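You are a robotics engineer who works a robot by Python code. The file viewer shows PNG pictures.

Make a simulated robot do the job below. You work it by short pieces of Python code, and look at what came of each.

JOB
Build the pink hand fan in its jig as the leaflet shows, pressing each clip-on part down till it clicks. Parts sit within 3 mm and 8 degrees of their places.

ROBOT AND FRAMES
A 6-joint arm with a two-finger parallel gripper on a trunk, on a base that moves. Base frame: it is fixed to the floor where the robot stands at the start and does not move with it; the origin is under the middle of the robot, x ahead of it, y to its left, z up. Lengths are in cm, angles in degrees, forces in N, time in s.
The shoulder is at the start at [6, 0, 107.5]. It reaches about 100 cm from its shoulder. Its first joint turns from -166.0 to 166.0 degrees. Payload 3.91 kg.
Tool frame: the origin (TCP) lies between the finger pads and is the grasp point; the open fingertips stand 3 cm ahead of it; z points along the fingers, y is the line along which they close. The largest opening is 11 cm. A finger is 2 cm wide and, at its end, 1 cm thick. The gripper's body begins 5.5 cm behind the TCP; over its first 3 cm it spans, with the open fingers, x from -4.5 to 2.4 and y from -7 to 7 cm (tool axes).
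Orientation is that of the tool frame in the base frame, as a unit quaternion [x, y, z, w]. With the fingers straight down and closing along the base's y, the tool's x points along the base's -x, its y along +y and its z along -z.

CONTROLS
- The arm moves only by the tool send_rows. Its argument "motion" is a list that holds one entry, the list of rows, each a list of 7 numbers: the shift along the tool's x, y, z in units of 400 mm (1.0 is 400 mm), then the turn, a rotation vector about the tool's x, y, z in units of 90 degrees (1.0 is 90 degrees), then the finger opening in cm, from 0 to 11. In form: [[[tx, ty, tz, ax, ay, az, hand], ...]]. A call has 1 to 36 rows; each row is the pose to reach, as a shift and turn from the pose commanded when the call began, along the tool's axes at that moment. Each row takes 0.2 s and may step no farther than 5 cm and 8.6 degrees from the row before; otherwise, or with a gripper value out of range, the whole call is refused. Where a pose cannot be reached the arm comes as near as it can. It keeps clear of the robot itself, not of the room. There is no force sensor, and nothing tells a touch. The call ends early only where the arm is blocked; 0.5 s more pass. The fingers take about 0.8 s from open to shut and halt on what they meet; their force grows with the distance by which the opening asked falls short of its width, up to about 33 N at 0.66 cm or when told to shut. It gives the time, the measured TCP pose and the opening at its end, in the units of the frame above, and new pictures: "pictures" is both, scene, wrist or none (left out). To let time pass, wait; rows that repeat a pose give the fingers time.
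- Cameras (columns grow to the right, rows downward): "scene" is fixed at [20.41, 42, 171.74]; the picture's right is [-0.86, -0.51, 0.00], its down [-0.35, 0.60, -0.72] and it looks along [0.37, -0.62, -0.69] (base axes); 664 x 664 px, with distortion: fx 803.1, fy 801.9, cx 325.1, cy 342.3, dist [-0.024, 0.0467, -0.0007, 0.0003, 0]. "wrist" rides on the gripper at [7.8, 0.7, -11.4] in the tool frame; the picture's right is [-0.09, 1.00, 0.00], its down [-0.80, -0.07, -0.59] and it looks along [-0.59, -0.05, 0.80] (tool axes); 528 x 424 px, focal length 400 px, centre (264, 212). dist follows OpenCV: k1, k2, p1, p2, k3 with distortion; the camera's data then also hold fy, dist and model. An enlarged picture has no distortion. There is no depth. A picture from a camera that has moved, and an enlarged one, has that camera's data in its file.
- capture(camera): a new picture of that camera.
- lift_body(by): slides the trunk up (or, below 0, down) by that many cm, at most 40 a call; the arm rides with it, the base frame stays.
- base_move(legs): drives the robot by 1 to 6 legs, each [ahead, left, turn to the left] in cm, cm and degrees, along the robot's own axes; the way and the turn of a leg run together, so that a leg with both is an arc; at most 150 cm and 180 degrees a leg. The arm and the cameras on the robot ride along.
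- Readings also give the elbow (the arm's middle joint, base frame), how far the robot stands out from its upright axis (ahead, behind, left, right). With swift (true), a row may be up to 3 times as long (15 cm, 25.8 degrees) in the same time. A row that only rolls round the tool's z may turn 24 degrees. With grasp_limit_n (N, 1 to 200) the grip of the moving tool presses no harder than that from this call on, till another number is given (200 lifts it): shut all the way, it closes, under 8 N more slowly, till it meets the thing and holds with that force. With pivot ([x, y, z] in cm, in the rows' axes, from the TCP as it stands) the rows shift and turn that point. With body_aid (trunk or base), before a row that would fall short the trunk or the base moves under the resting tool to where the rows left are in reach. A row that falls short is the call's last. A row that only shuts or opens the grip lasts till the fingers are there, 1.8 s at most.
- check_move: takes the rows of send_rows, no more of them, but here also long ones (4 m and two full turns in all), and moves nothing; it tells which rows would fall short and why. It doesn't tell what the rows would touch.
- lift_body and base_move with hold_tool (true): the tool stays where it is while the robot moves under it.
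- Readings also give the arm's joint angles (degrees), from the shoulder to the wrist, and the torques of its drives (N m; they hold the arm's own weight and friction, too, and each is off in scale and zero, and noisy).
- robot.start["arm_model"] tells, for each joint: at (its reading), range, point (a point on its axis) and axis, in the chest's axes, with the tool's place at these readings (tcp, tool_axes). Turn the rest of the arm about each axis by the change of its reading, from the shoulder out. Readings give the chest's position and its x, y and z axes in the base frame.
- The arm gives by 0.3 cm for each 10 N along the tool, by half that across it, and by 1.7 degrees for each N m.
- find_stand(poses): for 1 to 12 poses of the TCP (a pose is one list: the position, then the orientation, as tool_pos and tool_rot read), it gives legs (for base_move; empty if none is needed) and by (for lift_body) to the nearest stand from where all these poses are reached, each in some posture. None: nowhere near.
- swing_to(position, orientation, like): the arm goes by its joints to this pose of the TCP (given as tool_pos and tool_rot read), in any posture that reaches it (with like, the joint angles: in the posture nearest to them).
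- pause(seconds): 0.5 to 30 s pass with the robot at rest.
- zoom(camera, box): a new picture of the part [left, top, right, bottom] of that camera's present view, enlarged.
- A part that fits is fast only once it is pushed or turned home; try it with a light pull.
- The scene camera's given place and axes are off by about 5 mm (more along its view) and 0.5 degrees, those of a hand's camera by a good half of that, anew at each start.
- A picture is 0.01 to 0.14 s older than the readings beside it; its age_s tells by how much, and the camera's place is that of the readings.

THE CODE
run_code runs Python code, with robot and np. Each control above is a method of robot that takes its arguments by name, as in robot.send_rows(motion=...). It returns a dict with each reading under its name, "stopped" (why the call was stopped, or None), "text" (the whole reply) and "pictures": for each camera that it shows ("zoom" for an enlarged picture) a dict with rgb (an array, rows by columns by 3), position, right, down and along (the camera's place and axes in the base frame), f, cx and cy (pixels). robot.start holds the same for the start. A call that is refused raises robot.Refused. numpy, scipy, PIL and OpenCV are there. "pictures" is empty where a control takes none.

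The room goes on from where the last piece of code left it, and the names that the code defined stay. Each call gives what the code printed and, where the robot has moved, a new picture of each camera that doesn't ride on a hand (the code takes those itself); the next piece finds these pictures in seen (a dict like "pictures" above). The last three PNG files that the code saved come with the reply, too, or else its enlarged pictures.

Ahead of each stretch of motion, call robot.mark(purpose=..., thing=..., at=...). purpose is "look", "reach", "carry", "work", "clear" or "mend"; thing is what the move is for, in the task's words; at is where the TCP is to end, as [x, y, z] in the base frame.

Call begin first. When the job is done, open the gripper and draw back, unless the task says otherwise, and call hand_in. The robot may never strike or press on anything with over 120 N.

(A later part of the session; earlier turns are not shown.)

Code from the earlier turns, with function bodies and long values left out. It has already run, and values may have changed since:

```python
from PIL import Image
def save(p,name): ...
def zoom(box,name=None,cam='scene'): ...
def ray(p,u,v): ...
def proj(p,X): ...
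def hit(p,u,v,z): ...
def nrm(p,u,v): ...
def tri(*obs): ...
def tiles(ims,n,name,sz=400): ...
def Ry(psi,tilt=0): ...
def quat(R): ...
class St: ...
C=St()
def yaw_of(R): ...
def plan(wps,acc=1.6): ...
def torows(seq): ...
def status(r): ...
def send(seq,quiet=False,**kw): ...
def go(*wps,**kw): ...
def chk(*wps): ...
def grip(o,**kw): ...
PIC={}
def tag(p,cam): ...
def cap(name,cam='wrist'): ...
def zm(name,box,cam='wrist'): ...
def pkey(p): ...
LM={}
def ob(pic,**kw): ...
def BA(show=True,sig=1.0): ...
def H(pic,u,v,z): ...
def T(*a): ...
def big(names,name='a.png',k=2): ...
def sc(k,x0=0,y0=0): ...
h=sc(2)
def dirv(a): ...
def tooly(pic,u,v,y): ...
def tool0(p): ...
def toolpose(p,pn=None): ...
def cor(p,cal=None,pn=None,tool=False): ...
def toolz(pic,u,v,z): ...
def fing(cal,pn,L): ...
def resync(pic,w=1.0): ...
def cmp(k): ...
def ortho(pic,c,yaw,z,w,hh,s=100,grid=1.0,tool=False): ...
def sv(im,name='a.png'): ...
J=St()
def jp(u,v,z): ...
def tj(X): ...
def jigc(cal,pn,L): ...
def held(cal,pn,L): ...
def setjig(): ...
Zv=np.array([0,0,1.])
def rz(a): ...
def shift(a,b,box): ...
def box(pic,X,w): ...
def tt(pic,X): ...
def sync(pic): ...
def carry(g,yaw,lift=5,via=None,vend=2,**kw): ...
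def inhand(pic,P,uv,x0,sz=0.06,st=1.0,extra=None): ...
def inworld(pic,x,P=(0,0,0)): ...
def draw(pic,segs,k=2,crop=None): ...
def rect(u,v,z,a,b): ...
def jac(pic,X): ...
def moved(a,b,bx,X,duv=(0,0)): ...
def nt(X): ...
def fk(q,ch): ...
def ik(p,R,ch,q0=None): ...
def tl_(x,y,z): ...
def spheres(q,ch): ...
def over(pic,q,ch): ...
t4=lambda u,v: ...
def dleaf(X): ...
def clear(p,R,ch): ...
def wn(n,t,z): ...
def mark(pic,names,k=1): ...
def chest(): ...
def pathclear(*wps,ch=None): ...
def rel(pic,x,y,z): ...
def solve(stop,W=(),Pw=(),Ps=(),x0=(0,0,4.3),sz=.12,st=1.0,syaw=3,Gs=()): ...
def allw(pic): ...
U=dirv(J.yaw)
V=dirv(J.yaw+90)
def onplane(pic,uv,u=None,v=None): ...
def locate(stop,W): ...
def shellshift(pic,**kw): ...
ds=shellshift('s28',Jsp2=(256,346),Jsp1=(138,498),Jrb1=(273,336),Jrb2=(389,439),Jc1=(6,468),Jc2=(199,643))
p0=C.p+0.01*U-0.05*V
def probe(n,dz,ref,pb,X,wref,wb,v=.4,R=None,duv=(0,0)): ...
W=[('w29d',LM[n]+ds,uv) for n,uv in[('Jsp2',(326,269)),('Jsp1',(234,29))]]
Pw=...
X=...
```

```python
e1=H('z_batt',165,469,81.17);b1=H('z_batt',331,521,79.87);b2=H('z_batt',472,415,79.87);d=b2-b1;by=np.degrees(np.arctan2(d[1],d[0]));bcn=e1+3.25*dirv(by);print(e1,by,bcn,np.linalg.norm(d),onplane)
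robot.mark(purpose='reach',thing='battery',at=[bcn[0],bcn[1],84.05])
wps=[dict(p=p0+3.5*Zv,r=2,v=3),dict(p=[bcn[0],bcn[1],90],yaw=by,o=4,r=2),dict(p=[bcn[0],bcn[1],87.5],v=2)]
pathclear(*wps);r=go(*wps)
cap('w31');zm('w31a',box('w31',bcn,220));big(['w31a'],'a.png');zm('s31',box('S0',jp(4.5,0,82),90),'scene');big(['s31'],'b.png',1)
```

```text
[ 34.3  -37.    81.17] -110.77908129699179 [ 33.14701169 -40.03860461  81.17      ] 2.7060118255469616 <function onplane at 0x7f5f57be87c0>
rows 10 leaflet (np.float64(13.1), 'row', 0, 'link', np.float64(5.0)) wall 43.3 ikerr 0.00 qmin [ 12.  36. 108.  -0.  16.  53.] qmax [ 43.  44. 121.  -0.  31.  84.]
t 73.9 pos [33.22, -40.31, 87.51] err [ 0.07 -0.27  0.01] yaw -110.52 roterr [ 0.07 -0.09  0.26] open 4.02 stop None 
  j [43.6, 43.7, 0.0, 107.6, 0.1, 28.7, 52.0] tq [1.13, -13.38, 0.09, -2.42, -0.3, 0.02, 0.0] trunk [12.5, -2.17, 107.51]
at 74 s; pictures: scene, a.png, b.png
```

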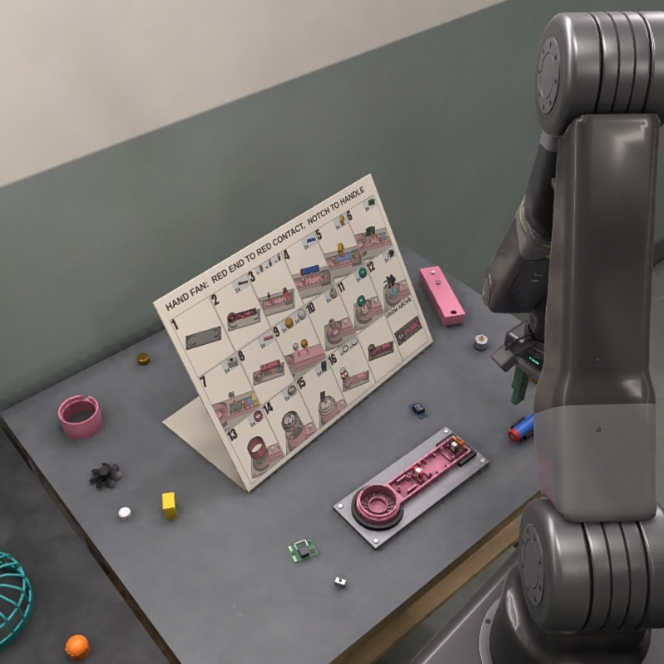

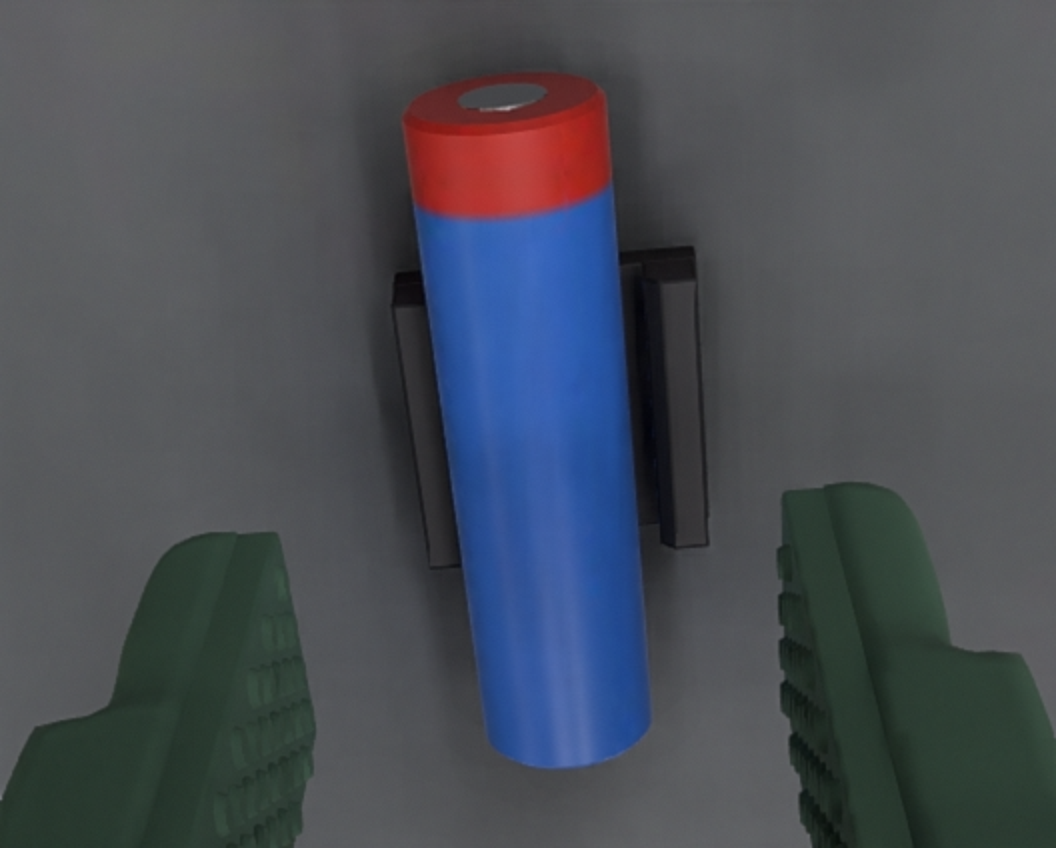

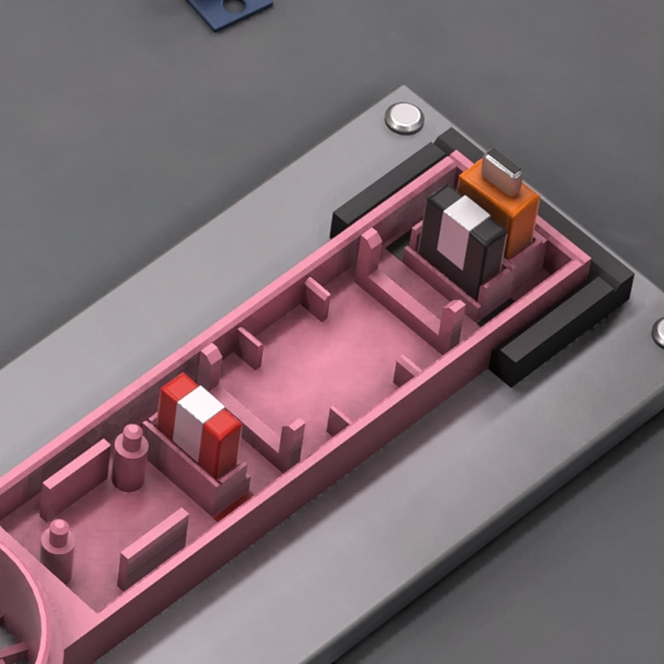

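```python
for a,b in[((503,97),(165,469)),((695,281),(160,335)),((708,545),(305,230)),((392,305),(337,470)),((430,568),(482,363)),((396,273),(331,521))]: X,e=T('w31a',h(*a),'z_batt',b);print(X,tt('w31',X),e)
zc=T('w31a',h(503,97),'z_batt',(165,469))[0][2];tz=tt('w31',[*bcn[:2],zc])[2]
L=[toolz('w31a',*h(*a),tz) for a in[(413,205),(484,725)]];R_=[toolz('w31a',*h(*a),tz) for a in[(611,185),(651,712)]];print(L,R_)
print('far top',toolz('w31a',*h(566,767),tz-.9),'band',toolz('w31a',*h(510,217),tz-.9),'near top',toolz('w31a',*h(503,133),tz-.9))
```

```text
[ 34.28 -37.21  80.96] [ 3.318 -0.011  6.534] [0.05, 0.05]
[ 35.16 -39.55  80.64] [1.436 1.635 6.85 ] [0.06, 0.06]
[ 34.18 -42.13  80.67] [-1.324  1.625  6.813] [0.05, 0.05]
[ 32.45 -38.48  80.73] [ 1.485 -1.278  6.759] [0.06, 0.06]
[ 31.47 -41.09  80.71] [-1.302 -1.278  6.771] [0.06, 0.06]
[ 32.39 -38.5   79.75] [ 1.443 -1.327  7.739] [0.04, 0.04]
[array([ 2.413, -0.965,  6.526]), array([-3.164, -0.932,  6.526])] [array([2.437, 0.856, 6.526]), array([-3.155,  0.891,  6.526])]
far top [-3.208 -0.039  5.626] band [ 2.5   -0.041  5.626] near top [ 3.206 -0.028  5.626]
at 74 s; pictures: none, as the robot has not moved
```

```python
sync('w31');g=rel('w31',0.03,-0.04,C.p[2]-3.74)
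go(dict(p=g,R=rz(.3)@C.R,o=3.0,v=1.5),quiet=True);r=grip(1.0)
cap('w32');bw=box('w31',bcn,220);bw=[160,30,380,207];zm('w32a',bw)
gb=jp(4.35,0,87.05)
robot.mark(purpose='carry',thing='battery',at=list(jp(4.35,0,85.1)))
r=carry(gb,J.yaw,lift=5.5)
cap('w33');zm('w33a',bw);zm('w33b',[185,0,335,120]);bs=box('S0',jp(4.3,0,83),80);zm('s33',bs,'scene');big(['w33'],'a.png',2);big(['w33b'],'b.png');big(['s33'],'c.png',1)
```

```text
t 75.5 pos [33.1, -40.37, 84.02] err [ 0.01 -0.08  0.27] yaw -110.20 roterr [0.   0.   0.28] open 1.69 stop None 
  j [43.6, 48.9, 0.0, 107.5, 0.1, 23.5, 51.7] tq [-0.05, -11.12, 0.47, -1.37, -0.09, -0.02, 0.0] trunk [12.47, -2.15, 107.52]
t 77.7 pos [42.14, -26.55, 86.99] err [ 0.18  0.11 -0.06] yaw -110.20 roterr [ 0.04 -0.25 -0.11] open 1.69 stop None 
  j [17.8, 41.4, 0.0, 118.6, 0.4, 19.8, 77.3] tq [0.92, -11.86, 0.36, -0.47, -0.19, -0.04, -0.03] trunk [12.55, -2.12, 107.51]
at 78 s; pictures: scene, a.png, b.png, c.png
```

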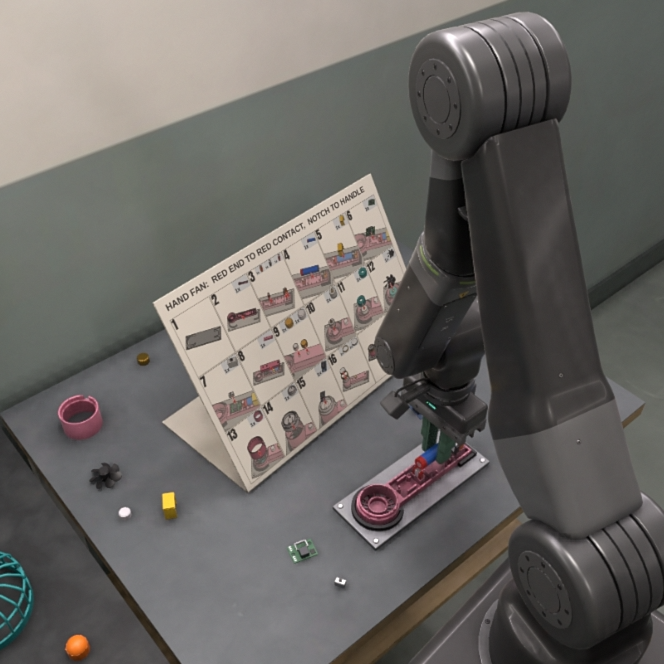

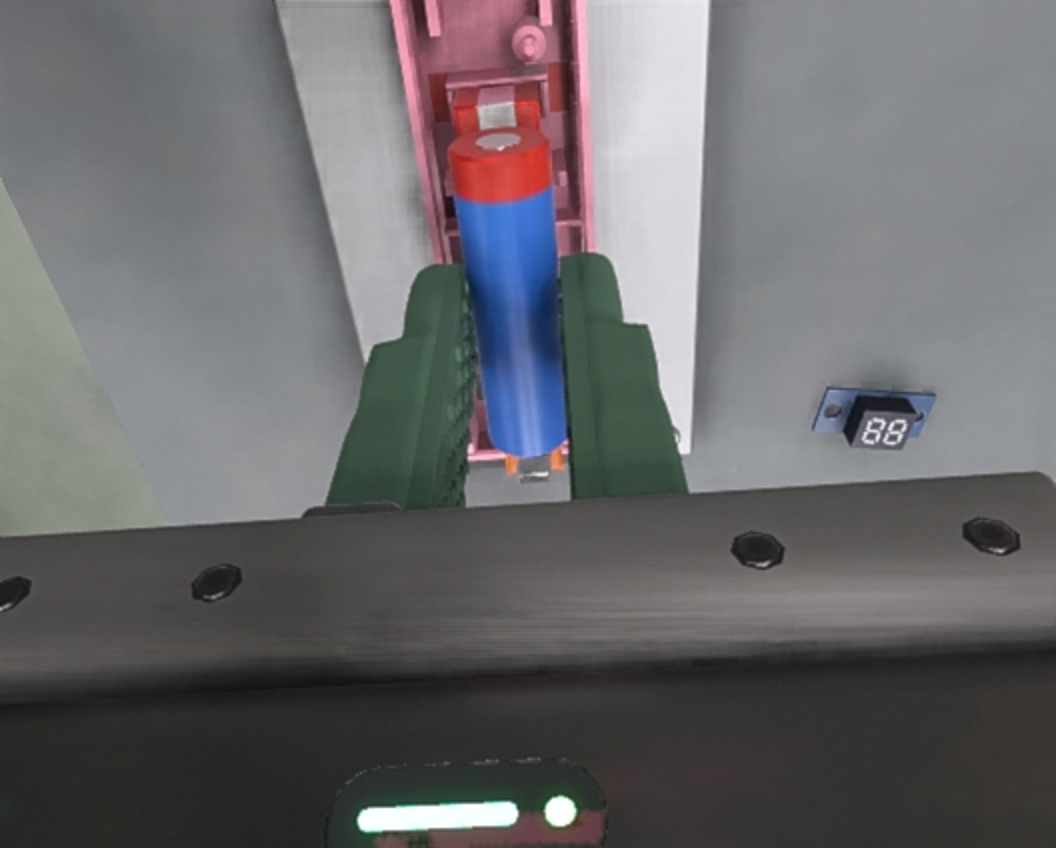

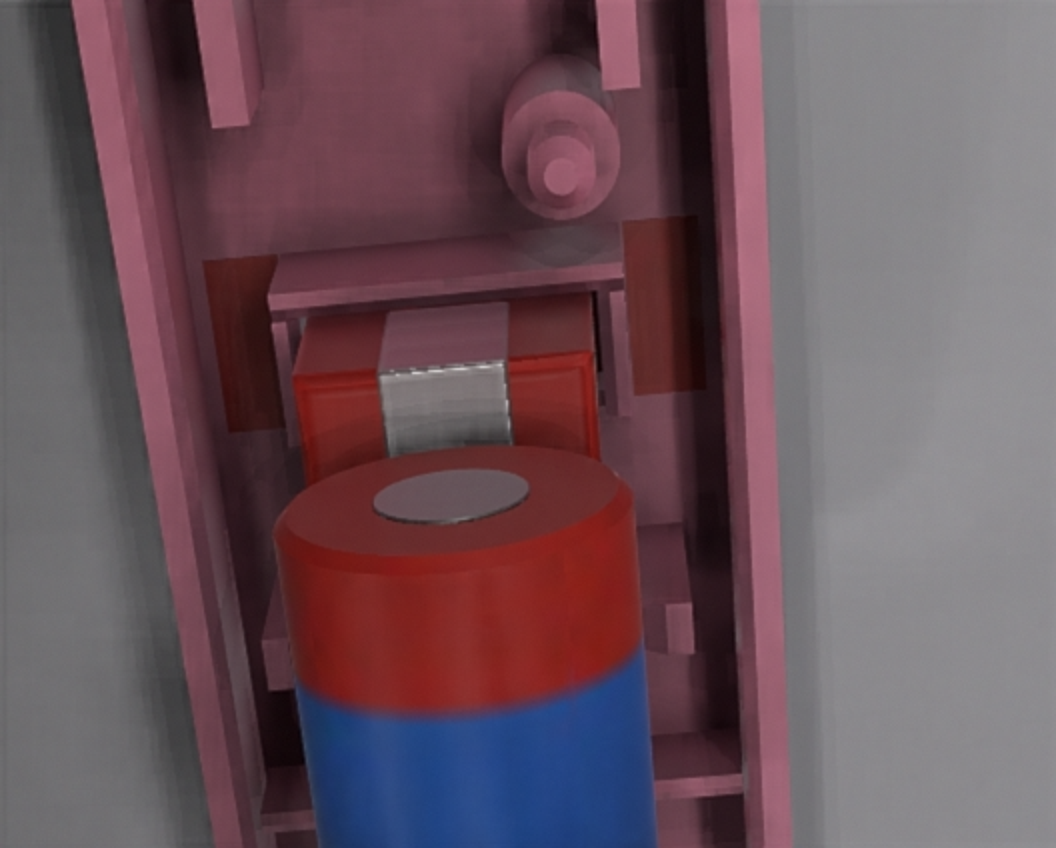

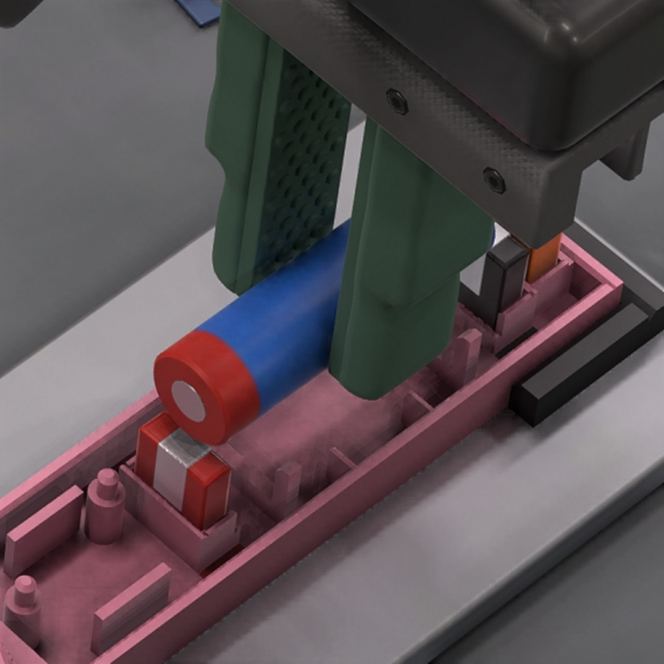

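```python
ds=shellshift('s33',Jsp2=(107,474),Jsp1=(24,582),Jrb1=(120,467),Jrb2=(204,542),JeR=(623,287))
zm('w33c',[220,190,330,278])
W=[('w33b',LM[n]+ds,h(*uv)) for n,uv in[('Jsp2',(559,177)),('Jrb2',(267,293)),('Jrb1',(624,262)),('Ju2L',(680,628))]]+[('w33',LM['dh1'],h(833,411)),('w33',LM['dc1'],h(905,449))]
x=solve('w33',W,[('w33b',(3.28,0,0),h(451,495))],[('s33',(3.28,0,0),(188,401))],x0=(0,0,2.85),st=.5)
print('end',tj(inworld('w33',x,(3.28,0,0))),'red metal',[tj(T('w33b',h(*a),'s33',b)[0]) for a,b in[((506,359),(159,445)),((379,373),(188,469))]])
tz=x[2]
print([toolz('w33',*h(*a),tz) for a in[(456,200),(490,440),(553,190),(567,435)]],toolz('w33',*h(530,456),tz-.9),toolz('w33b',*h(440,572),tz-.9))
print('black',onplane('s31',(444,209),v=.335),onplane('s31',(470,230),v=-.335))
```

```text
shell shift [ 0.03  -0.029] [[0.0, -0.05], [-0.0, -0.03], [-0.02, -0.02], [-0.1, -0.03], [-0.07, 0.04]]
pose corr [ 0.03  0.12  0.01 -0.01 -0.01 -0.06] in hand [ 0.02 -0.    2.79  0.    0.06 -0.  ] 
res [0.3, -1.4, 1.3, -0.7, -1.5, 0.7, -0.4, 1.2, 0.5, 0.2, -0.5, 0.2, 0.1, -0.1, 0.5, 0.1]
tool [ 4.06e+00 -1.00e-02  8.70e+01] part [ 4.04 -0.   84.21] part yaw-jig -0.19 up axis (u,v) deg [ 0.2 -0.2]
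end [7.600e-01 1.000e-02 8.422e+01] red metal [array([ 0.46,  0.3 , 83.  ]), array([ 0.47, -0.37, 83.01])]
[array([ 2.299, -0.891,  2.788]), array([-3.275, -0.902,  2.788]), array([2.335, 0.89 , 2.788]), array([-3.281,  0.827,  2.788])] [-3.086  0.013  1.888] [ 3.214 -0.036  1.888]
black [ 7.76  0.34 82.95] [ 7.78 -0.33 82.92]
at 78 s; pictures: 263_zoom.png
```

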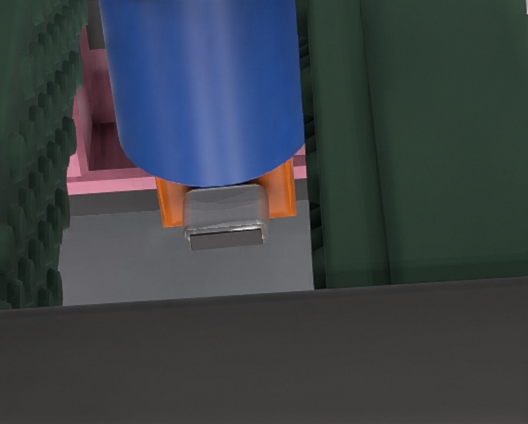

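```python
print(toolz('w33c',222,186,tz-.9))
p0=C.p+0.37*U-0.02*V
robot.mark(purpose='work',thing='battery',at=list(p0-1.9*Zv))
r=go(dict(p=p0-0.1*Zv,v=.5,r=.1),dict(p=p0-1.2*Zv,v=.35))
zm('s34',bs,'scene');zm('w34',bw)
pb=(155,335,255,440);wb=(205,60,285,170)
print(moved('s33','s34',pb,jp(1,0,84),(.37,-.02)),shift('w33a','w34',wb));big(['w34','s34'],'a.png',1)
```

```text
[-3.138  0.073  1.888]
t 78.8 pos [41.91, -26.86, 85.83] err [ 0.1   0.14 -0.02] yaw -110.20 roterr [ 0.04 -0.25 -0.11] open 1.69 stop None 
  j [18.4, 43.4, 0.0, 118.2, 0.4, 18.1, 76.6] tq [0.64, -12.43, 0.31, -0.26, -0.3, 0.0, 0.01] trunk [12.55, -2.13, 107.51]
dz -0.04 side -0.65 q 0.76 [-132.38  230.72    0.67]
at 79 s; pictures: scene, a.png
```

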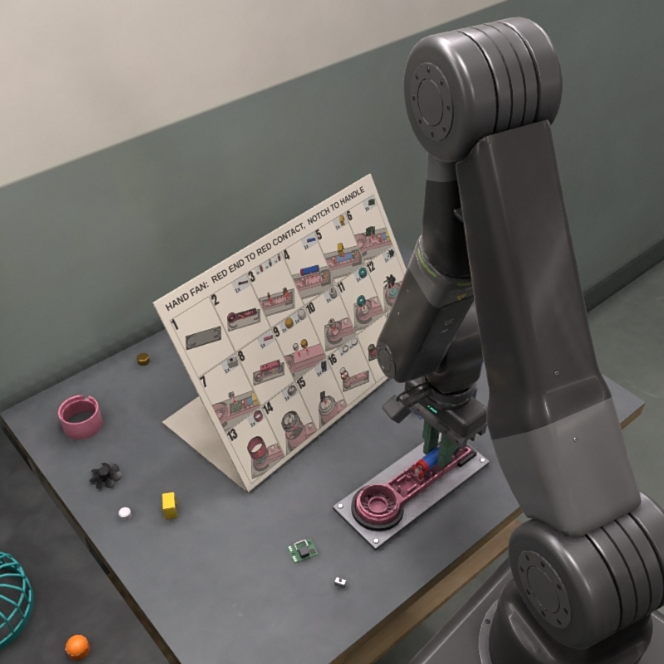

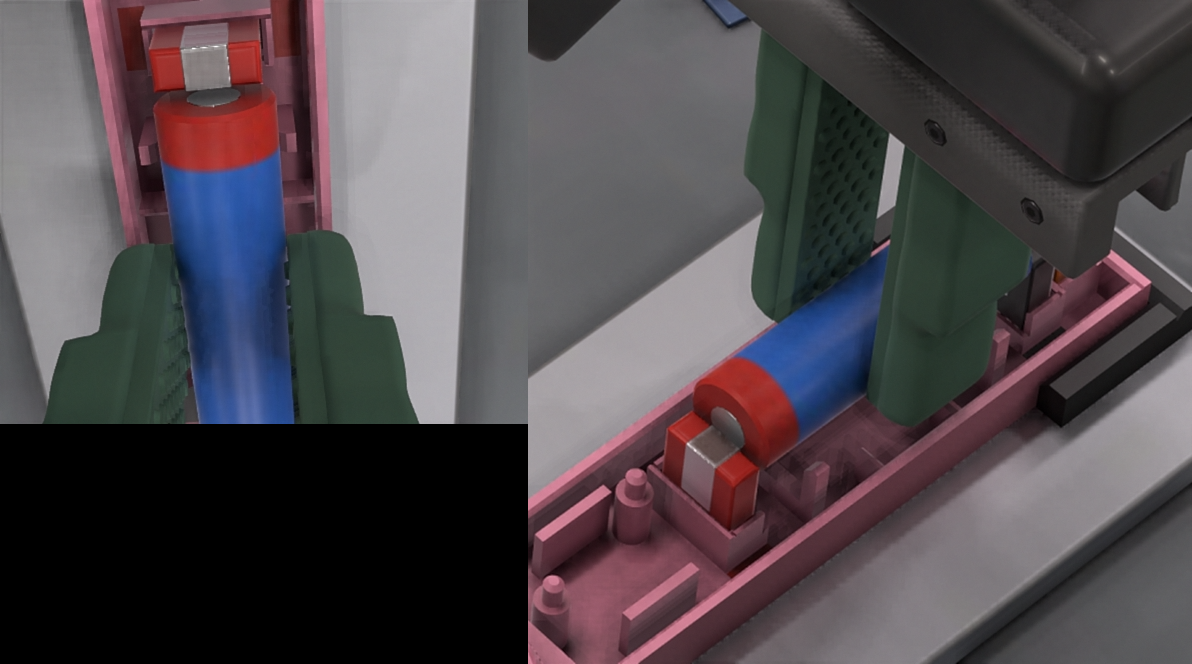

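```python
wb=(165,130,275,200);print('in hand',shift('w33a','w34',wb),'hand',moved('s33','s34',(470,155,520,205),jp(2,-5,92),(.37,-.02)))
pb=(205,355,275,440);X=jp(1.6,0,83.5)
if abs(shift('w33a','w34',wb)[1])<3:
    for i,dz in enumerate((-1.85,-2.4)): probe('35'+'ab'[i],dz,'s34',pb,X,'w34',wb)
    big(['w35b','s35b'],'a.png',1)
```

```text
in hand [-0.03  0.01  0.97] hand dz -1.02 side 0.02 q 0.95
cmd -1.85 dz -0.70 side -0.10 q 0.86 in hand [ 0.35 -0.48  0.97] z 85.22 tq -12.17 0.06 None
cmd -2.40 dz -0.96 side -0.23 q 0.87 in hand [ 0.37 -0.25  0.96] z 84.99 tq -8.93 0.07 None
at 80 s; pictures: scene, a.png
```

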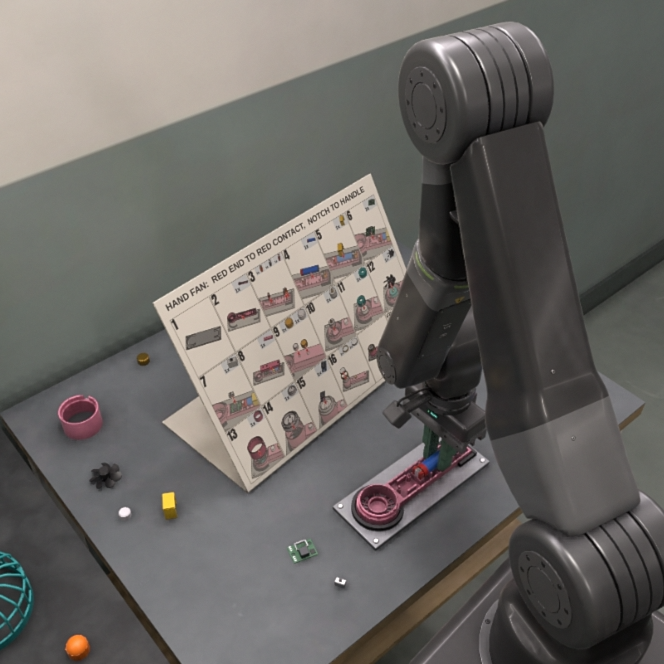

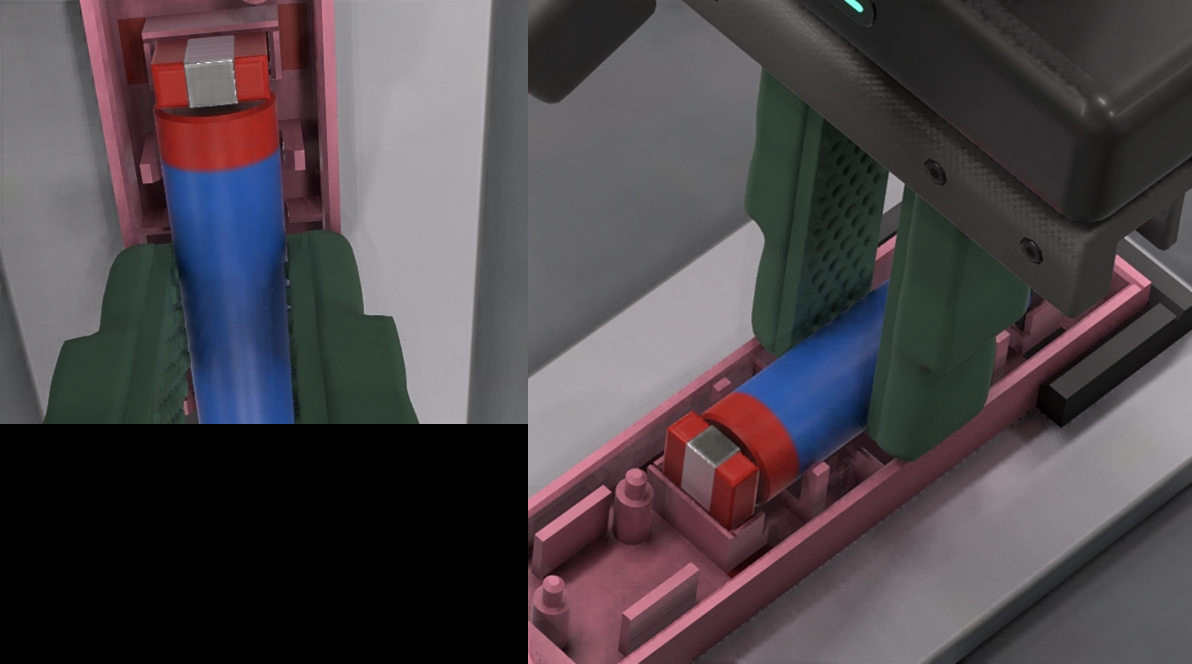

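```python
pb=(200,395,275,470)
probe('36',-2.7,'s35b',pb,X,'w35b',wb)
probe('37',-1.72,'s36',pb,X,'w35b',wb)
print('shell',moved('s36','s37',(85,460,135,545),jp(-.3,.7,82)),moved('s36','s37',(5,570,50,640),jp(-2.9,0,82)))
big(['w37','s37'],'a.png',1)
```

```text
cmd -2.70 dz -0.00 side -0.00 q 0.99 in hand [0.01 1.13 0.98] z 84.95 tq -8.23 -0.2 None
cmd -1.72 dz 0.33 side 0.11 q 0.77 in hand [0.05 0.8  0.97] z 85.4 tq -12.05 0.17 None
shell dz 0.00 side 0.00 q 0.99 dz 0.00 side 0.00 q 1.00
at 82 s; pictures: scene, a.png
```

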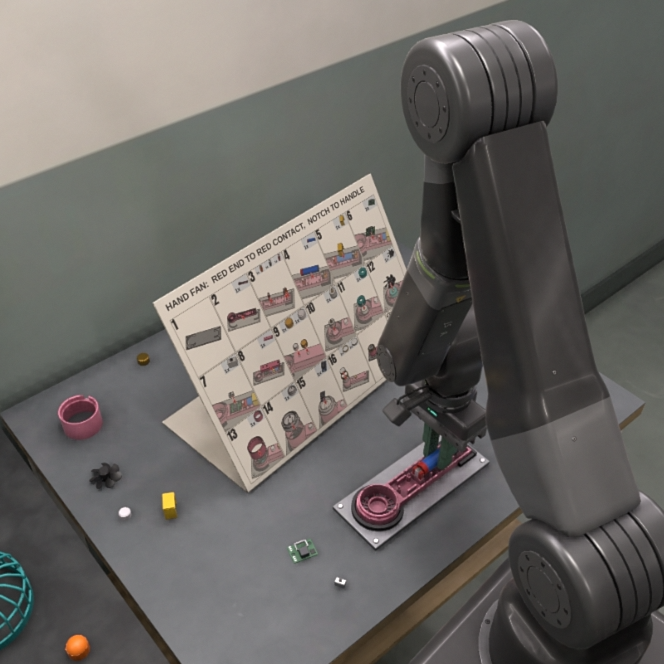

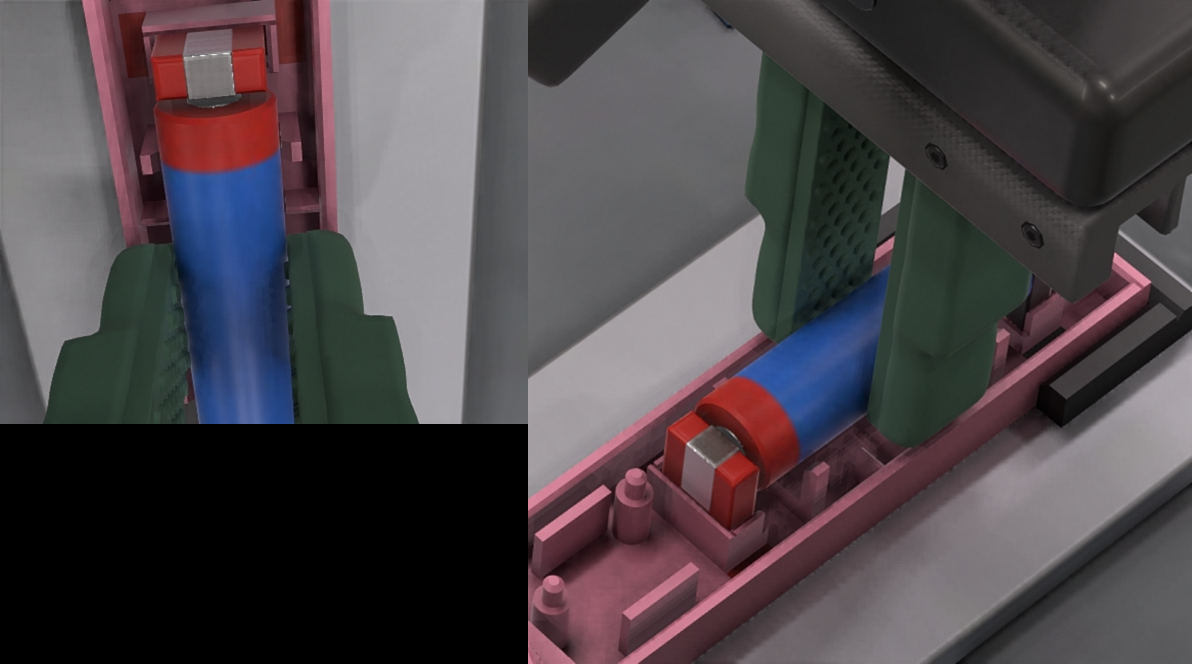

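```python
robot.mark(purpose='work',thing='battery',at=list(p0-2.2*Zv))
go(dict(p=p0-2.2*Zv,v=.5),quiet=True)
robot.mark(purpose='clear',thing='battery',at=list(p0+3*Zv))
grip(2.6,quiet=True)
a=[H('z_strap',*t4(*uv),82.3) for uv in[(137,97),(246,81),(255,222),(144,240)]];b=[H('z_strap',*t4(*uv),79.87) for uv in[(166,335),(276,318)]];print(a,b)
sc_=np.mean(a,0);d=a[0]+a[1]-a[2]-a[3];sy=np.degrees(np.arctan2(d[1],d[0]));print(sc_,sy,np.linalg.norm(d)/2,np.linalg.norm(a[0]-a[1]))
for y in(sy-90,sy+90): print(y,clear([sc_[0],sc_[1],84.2],Ry(y),chest()))
wps=[dict(p=p0+4*Zv,r=2,v=3),dict(p=wn(54,14,92),yaw=-125,r=8),dict(p=[sc_[0],sc_[1],91],yaw=sy-90,o=5,r=2),dict(p=[sc_[0],sc_[1],87.5],v=2)]
pathclear(*wps);big(['z_strap'],'a.png',1)
```

```text
[array([71.88, -2.75, 82.3 ]), array([70.66, -3.78, 82.3 ]), array([69.01, -1.86, 82.3 ]), array([70.22, -0.81, 82.3 ])] [array([70.25, -0.82, 79.87]), array([69.03, -1.86, 79.87])]
[70.4425 -2.3    82.3   ] -49.38648355920978 2.5424250234765977 1.5966527487215236
-139.38648355920978 err 0.0 j3 85 j5 39 j6 148 leaflet 3.5 (link 5) wall 25.2
40.61351644079022 err 0.0 j3 85 j5 39 j6 -32 leaflet 3.5 (link 5) wall 25.2
rows 15 leaflet (np.float64(3.0), 'row', 11, 'link', np.float64(5.0)) wall 25.2 ikerr 0.00 qmin [-24.  34.  85.  -0.  18.  77.] qmax [ 18.  52. 119.  -0.  46. 148.]
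at 83 s; pictures: scene, a.png
```

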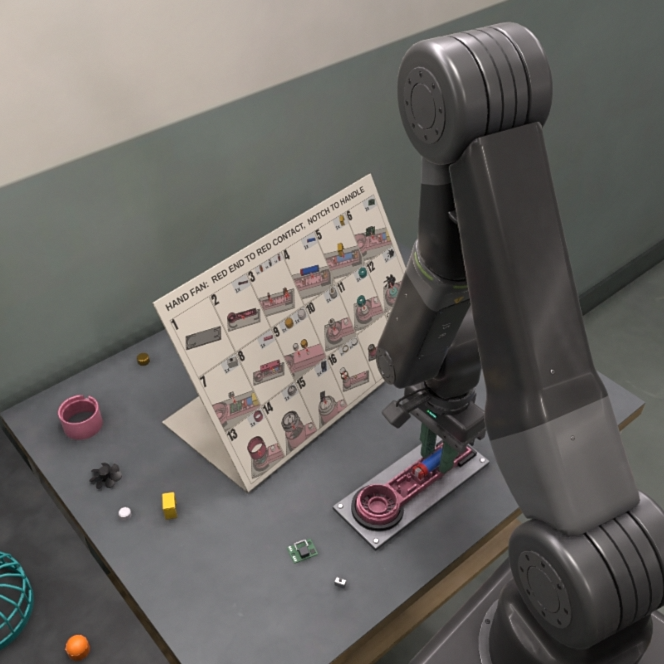

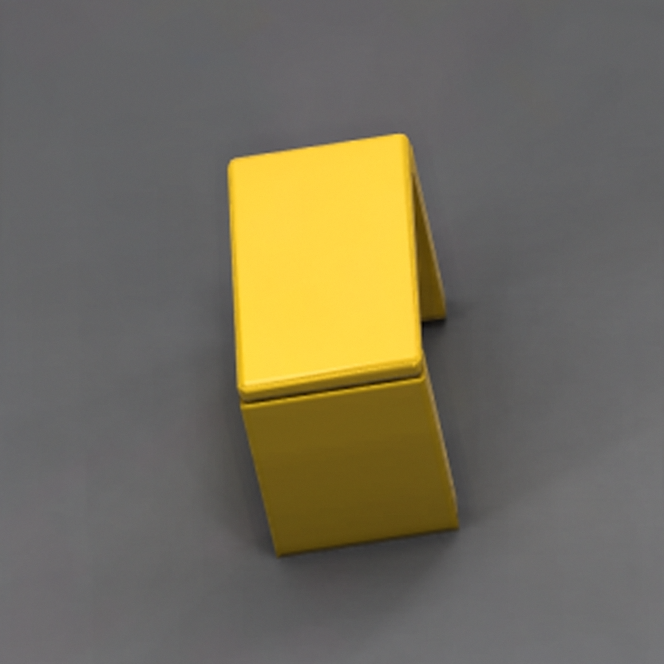

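```python
robot.mark(purpose='reach',thing='yellow strap',at=[sc_[0],sc_[1],84.1])
wps=[dict(p=p0+4*Zv,r=2,v=3),dict(p=wn(54,17,92),yaw=-125,r=8),dict(p=[sc_[0]-.5,sc_[1]+1,91],yaw=sy-90,o=4.5,r=2),dict(p=[sc_[0],sc_[1],87.5],v=2)]
r=go(*wps);cap('w38');zm('w38a',box('w38',sc_-Zv,132));big(['w38a'],'a.png');zm('s38',box('S0',jp(4.5,0,82),80),'scene');big(['s38'],'b.png',1)
```

```text
t 87.2 pos [70.51, -2.3, 87.58] err [0.07 0.   0.08] yaw -139.04 roterr [ 0.15 -0.07  0.35] open 4.46 stop None 
  j [-23.4, 52.1, 0.0, 84.9, 0.2, 43.0, 147.5] tq [0.21, -16.43, 0.4, -3.18, -0.54, -0.12, -0.03] trunk [12.53, -2.15, 107.56]
at 87 s; pictures: scene, a.png, b.png
```

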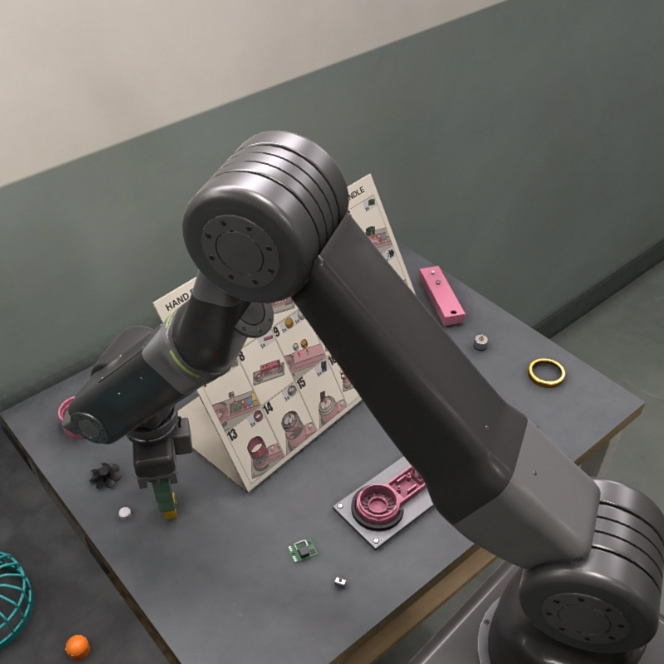

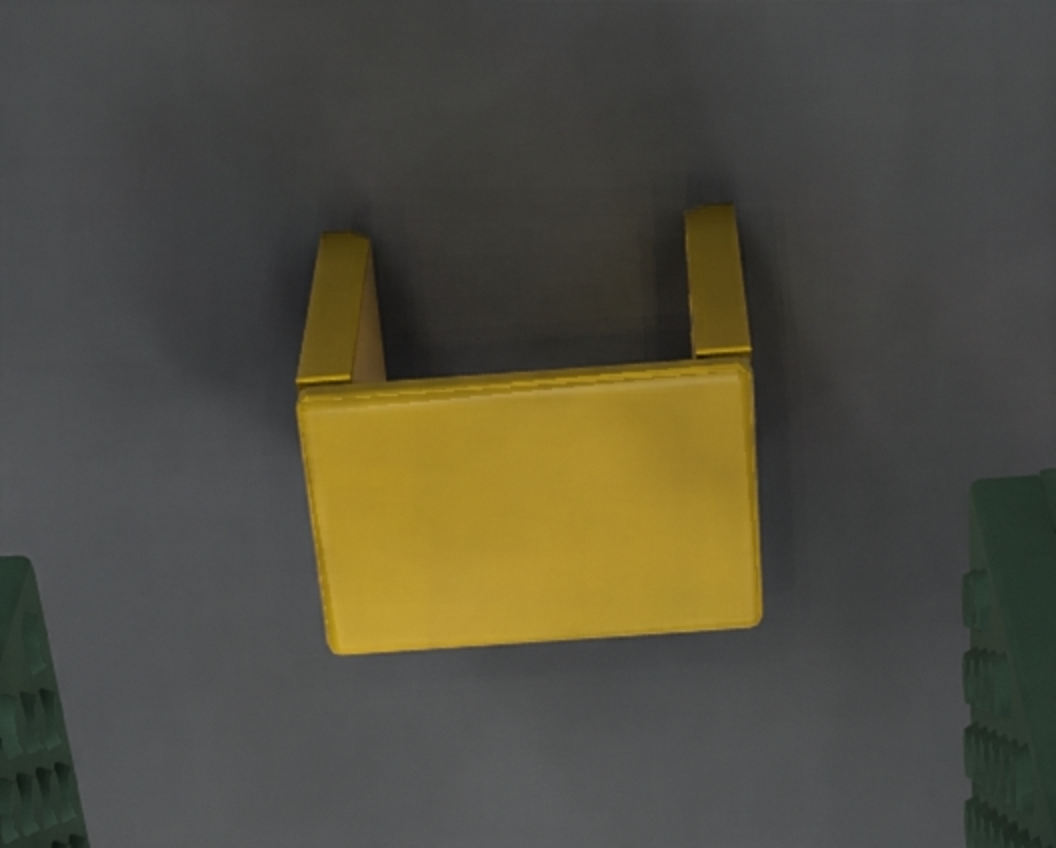

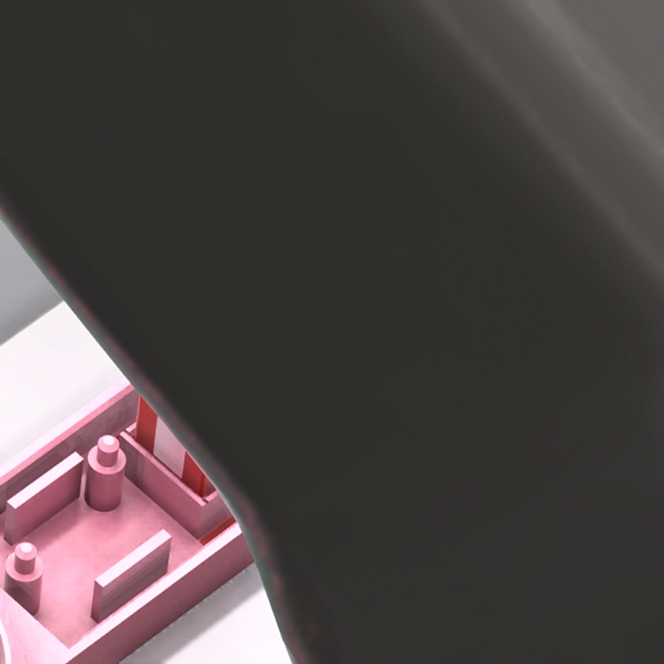

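```python
A,e=T('w38a',h(297,384),'z_strap',(241,405));B,e2=T('w38a',h(322,233),'z_strap',(276,556));print(A,e,B,e2,tt('w38',A),tt('w38',B))
tz=tt('w38',B)[2];P=[toolz('w38a',*h(*a),tz) for a in[(322,233),(735,204)]];Q=[toolz('w38a',*h(*a),tt('w38',A)[2]) for a in[(297,384),(751,349)]];print(P,Q)
c=(P[0]+P[1]+Q[0]+Q[1])/4-[.8,0,0];d=P[1]+Q[1]-P[0]-Q[0];dyaw=np.degrees(np.arctan2(d[0],d[1]));print(c,dyaw)
sync('w38');g=rel('w38',c[0],c[1],B[2]+1.35+3)
go(dict(p=g,R=rz(dyaw)@C.R,o=3.6,v=1.5),quiet=True);r=grip(1.7)
gb=jp(4.38,0,87.75)
robot.mark(purpose='carry',thing='yellow strap',at=list(jp(4.38,0,85.35)))
wps=[dict(p=C.p+[-.5,1,6],r=3),dict(p=wn(54,16,92),yaw=-125,r=8),dict(p=gb+3*Zv,yaw=J.yaw,r=2.5),dict(p=gb,v=2)]
r=go(*wps)
cap('w39');bw=box('w39',jp(3.5,0,83.5),170);zm('w39a',bw);zm('w39b',[185,0,335,120]);zm('s39',bs,'scene');big(['w39a'],'a.png');big(['w39b'],'b.png',1);big(['s39'],'c.png',1)
```

```text
[70.21 -0.86 82.19] [0.04, 0.04] [70.22 -0.85 79.9 ] [0.04, 0.04] [ 0.774 -1.175  5.343] [ 0.784 -1.172  7.633]
[array([ 0.741, -1.147,  7.633]), array([0.706, 1.365, 7.633])] [array([ 0.735, -1.149,  5.343]), array([0.724, 1.353, 5.343])]
[-0.0735  0.1055  6.488 ] -0.5256346064576136
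t 89.9 pos [70.56, -2.34, 84.29] err [0.15 0.06 0.04] yaw -139.76 roterr [-0.29  0.14  0.15] open 2.45 stop None 
  j [-23.4, 55.7, 0.0, 84.9, -0.3, 39.4, 148.6] tq [0.67, -16.39, 0.55, -3.34, -0.58, 0.0, 0.04] trunk [12.54, -2.15, 107.56]
t 93.7 pos [42.39, -26.53, 87.71] err [ 0.44  0.16 -0.04] yaw -110.36 roterr [ 0.    0.   -0.27] open 2.45 stop None 
  j [17.5, 40.1, 0.0, 118.2, -0.1, 21.7, 77.9] tq [-0.12, -11.19, 0.98, -0.81, -0.35, 0.02, -0.04] trunk [12.56, -2.05, 107.53]
at 94 s; pictures: scene, a.png, b.png, c.png
```

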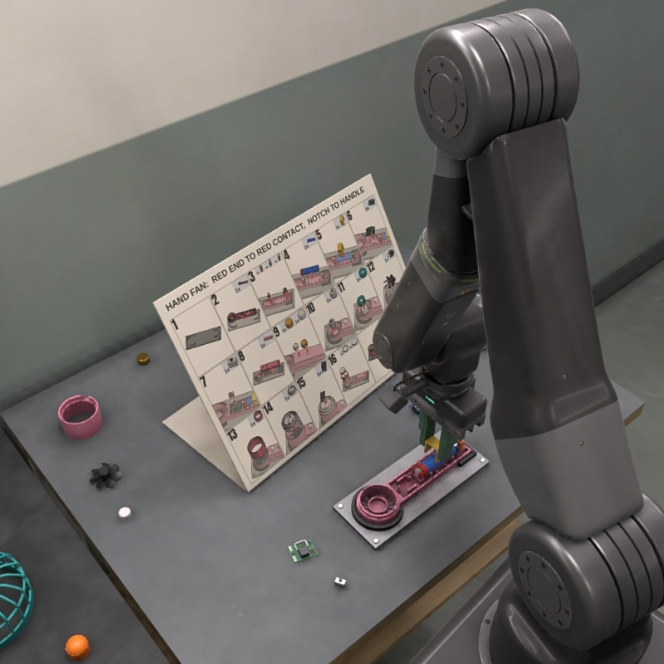

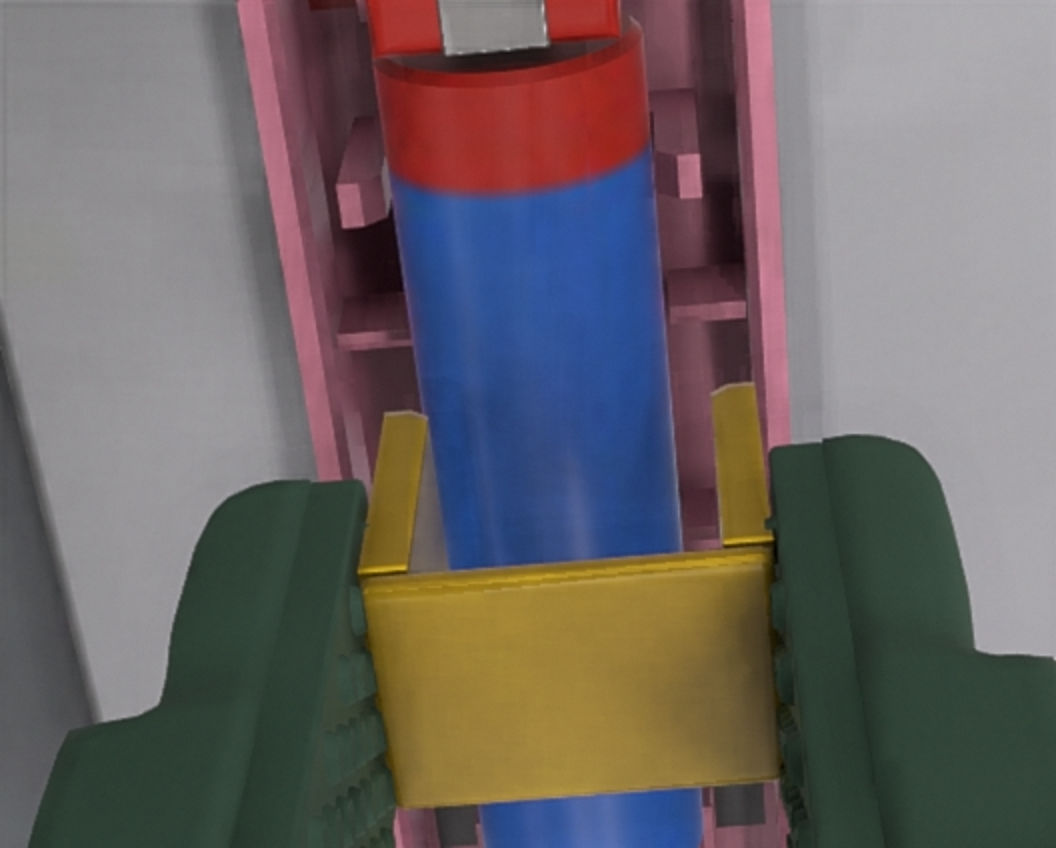

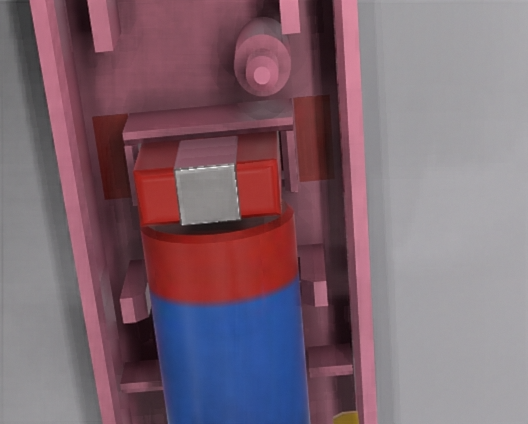

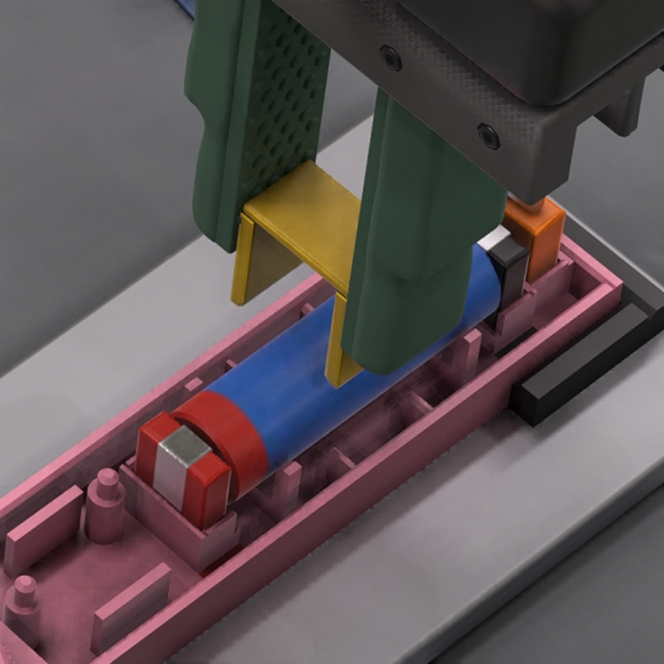

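```python
ds=shellshift('s39',Jsp2=(107,474),Jsp1=(24,582),Jrb1=(120,467),Jrb2=(204,542))
W=[('w39b',LM[n]+ds,uv) for n,uv in[('Jsp2',(262,74)),('Jrb2',(123,131)),('Jrb1',(293,118))]]+[('w39a',LM[n]+ds,h(*uv)) for n,uv in[('Ju2L',(689,176)),('Ju2R',(349,205))]]
Pw=[('w39a',P,h(*uv)) for P,uv in[((.8,-1.255,0),(385,412)),((.8,1.255,0),(752,381)),((.8,-1.255,-2.29),(359,573)),((.8,1.255,-2.29),(772,541))]]
Ps=[('s39',P,uv) for P,uv in[((.8,1.255,0),(231,297)),((.8,-1.255,0),(337,387)),((.8,-1.255,-2.29),(347,297)),((.8,1.255,-2.29),(242,213))]]
x=solve('w39',W,Pw,Ps,x0=(0,0,4.35))
sv(np.hstack([ortho('s31',jp(4.36,0,0),J.yaw,81.65,3,3.6,200,.2),ortho('w16j',jp(4.36,0,0),J.yaw,81.65,3,3.6,200,.2),ortho('w8a',jp(4.36,0,0),J.yaw,81.65,3,3.6,200,.2)]))
```

```text
shell shift [ 0.042 -0.017] [[0.0, -0.05], [-0.0, -0.03], [-0.02, -0.02], [-0.1, -0.03]]
pose corr [0.01 0.13 0.16 0.04 0.02 0.04] in hand [-0.01 -0.01  4.35  0.39  0.53  0.05] 
res [-0.4, -0.6, 1.1, -0.6, -1.3, -0.5, -0.1, 0.2, 0.5, 0.5, -0.7, 0.4, 0.6, 0.6, -0.4, 0.2, 0.6, -0.3, -0.7, 0.8, -0.7, 0.6, 0.8, 1.8, -0.5, -1.0]
tool [ 4.04  0.22 87.87] part [ 4.05  0.21 83.53] part yaw-jig -0.24 up axis (u,v) deg [0.6 0.4]
at 94 s; pictures: a.png
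```

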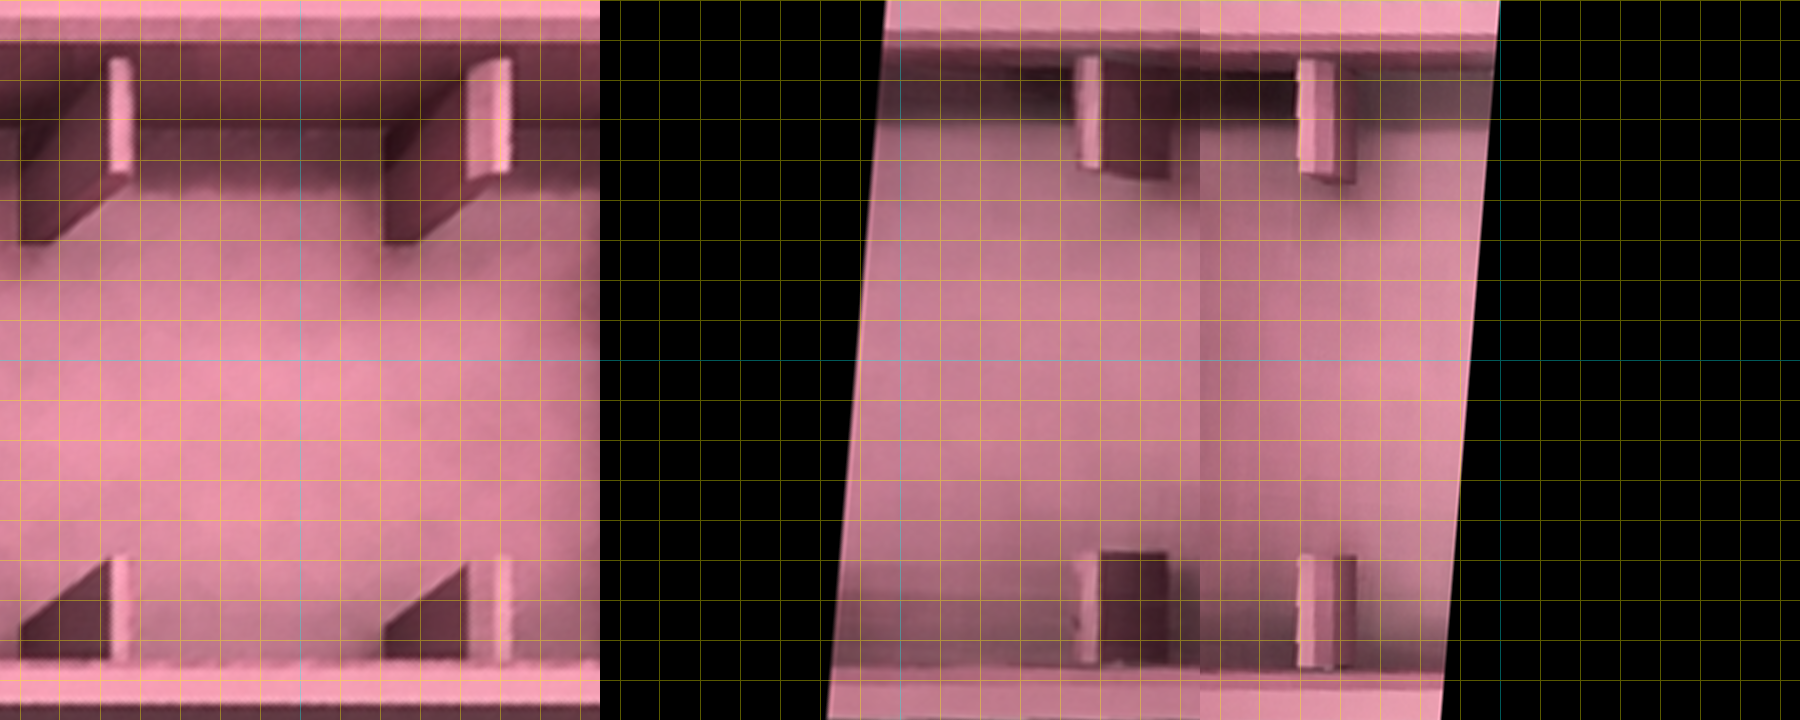

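```python
p0=C.p+0.35*U-0.22*V
robot.mark(purpose='work',thing='yellow strap',at=list(p0-2.55*Zv))
r=go(dict(p=p0-0.4*Zv,R=rz(.2)@C.R,v=.6,r=.2),dict(p=p0-2.2*Zv,v=.45))
zm('s40',bs,'scene');zm('w40',bw)
sb=(465,110,510,160);wb=(190,265,380,310)
print(moved('s39','s40',sb,jp(2,-5,92),(.35,-.22)),moved('s39','s40',(240,165,345,262),jp(4,0,86),(.35,-.22)),shift('w39a','w40',wb));big(['w40','s40'],'a.png',1)
```

```text
t 95.3 pos [41.97, -26.97, 85.57] err [ 0.35 -0.03  0.02] yaw -109.70 roterr [0.   0.   0.19] open 2.45 stop None 
  j [18.4, 43.9, 0.0, 118.3, 0.1, 17.8, 76.5] tq [0.41, -11.86, 0.75, -0.29, -0.25, 0.03, 0.02] trunk [12.58, -2.07, 107.53]
dz -2.19 side -0.14 q 0.96 dz -2.17 side -0.09 q 0.89 [0.37 0.13 0.94]
at 95 s; pictures: scene, a.png
```

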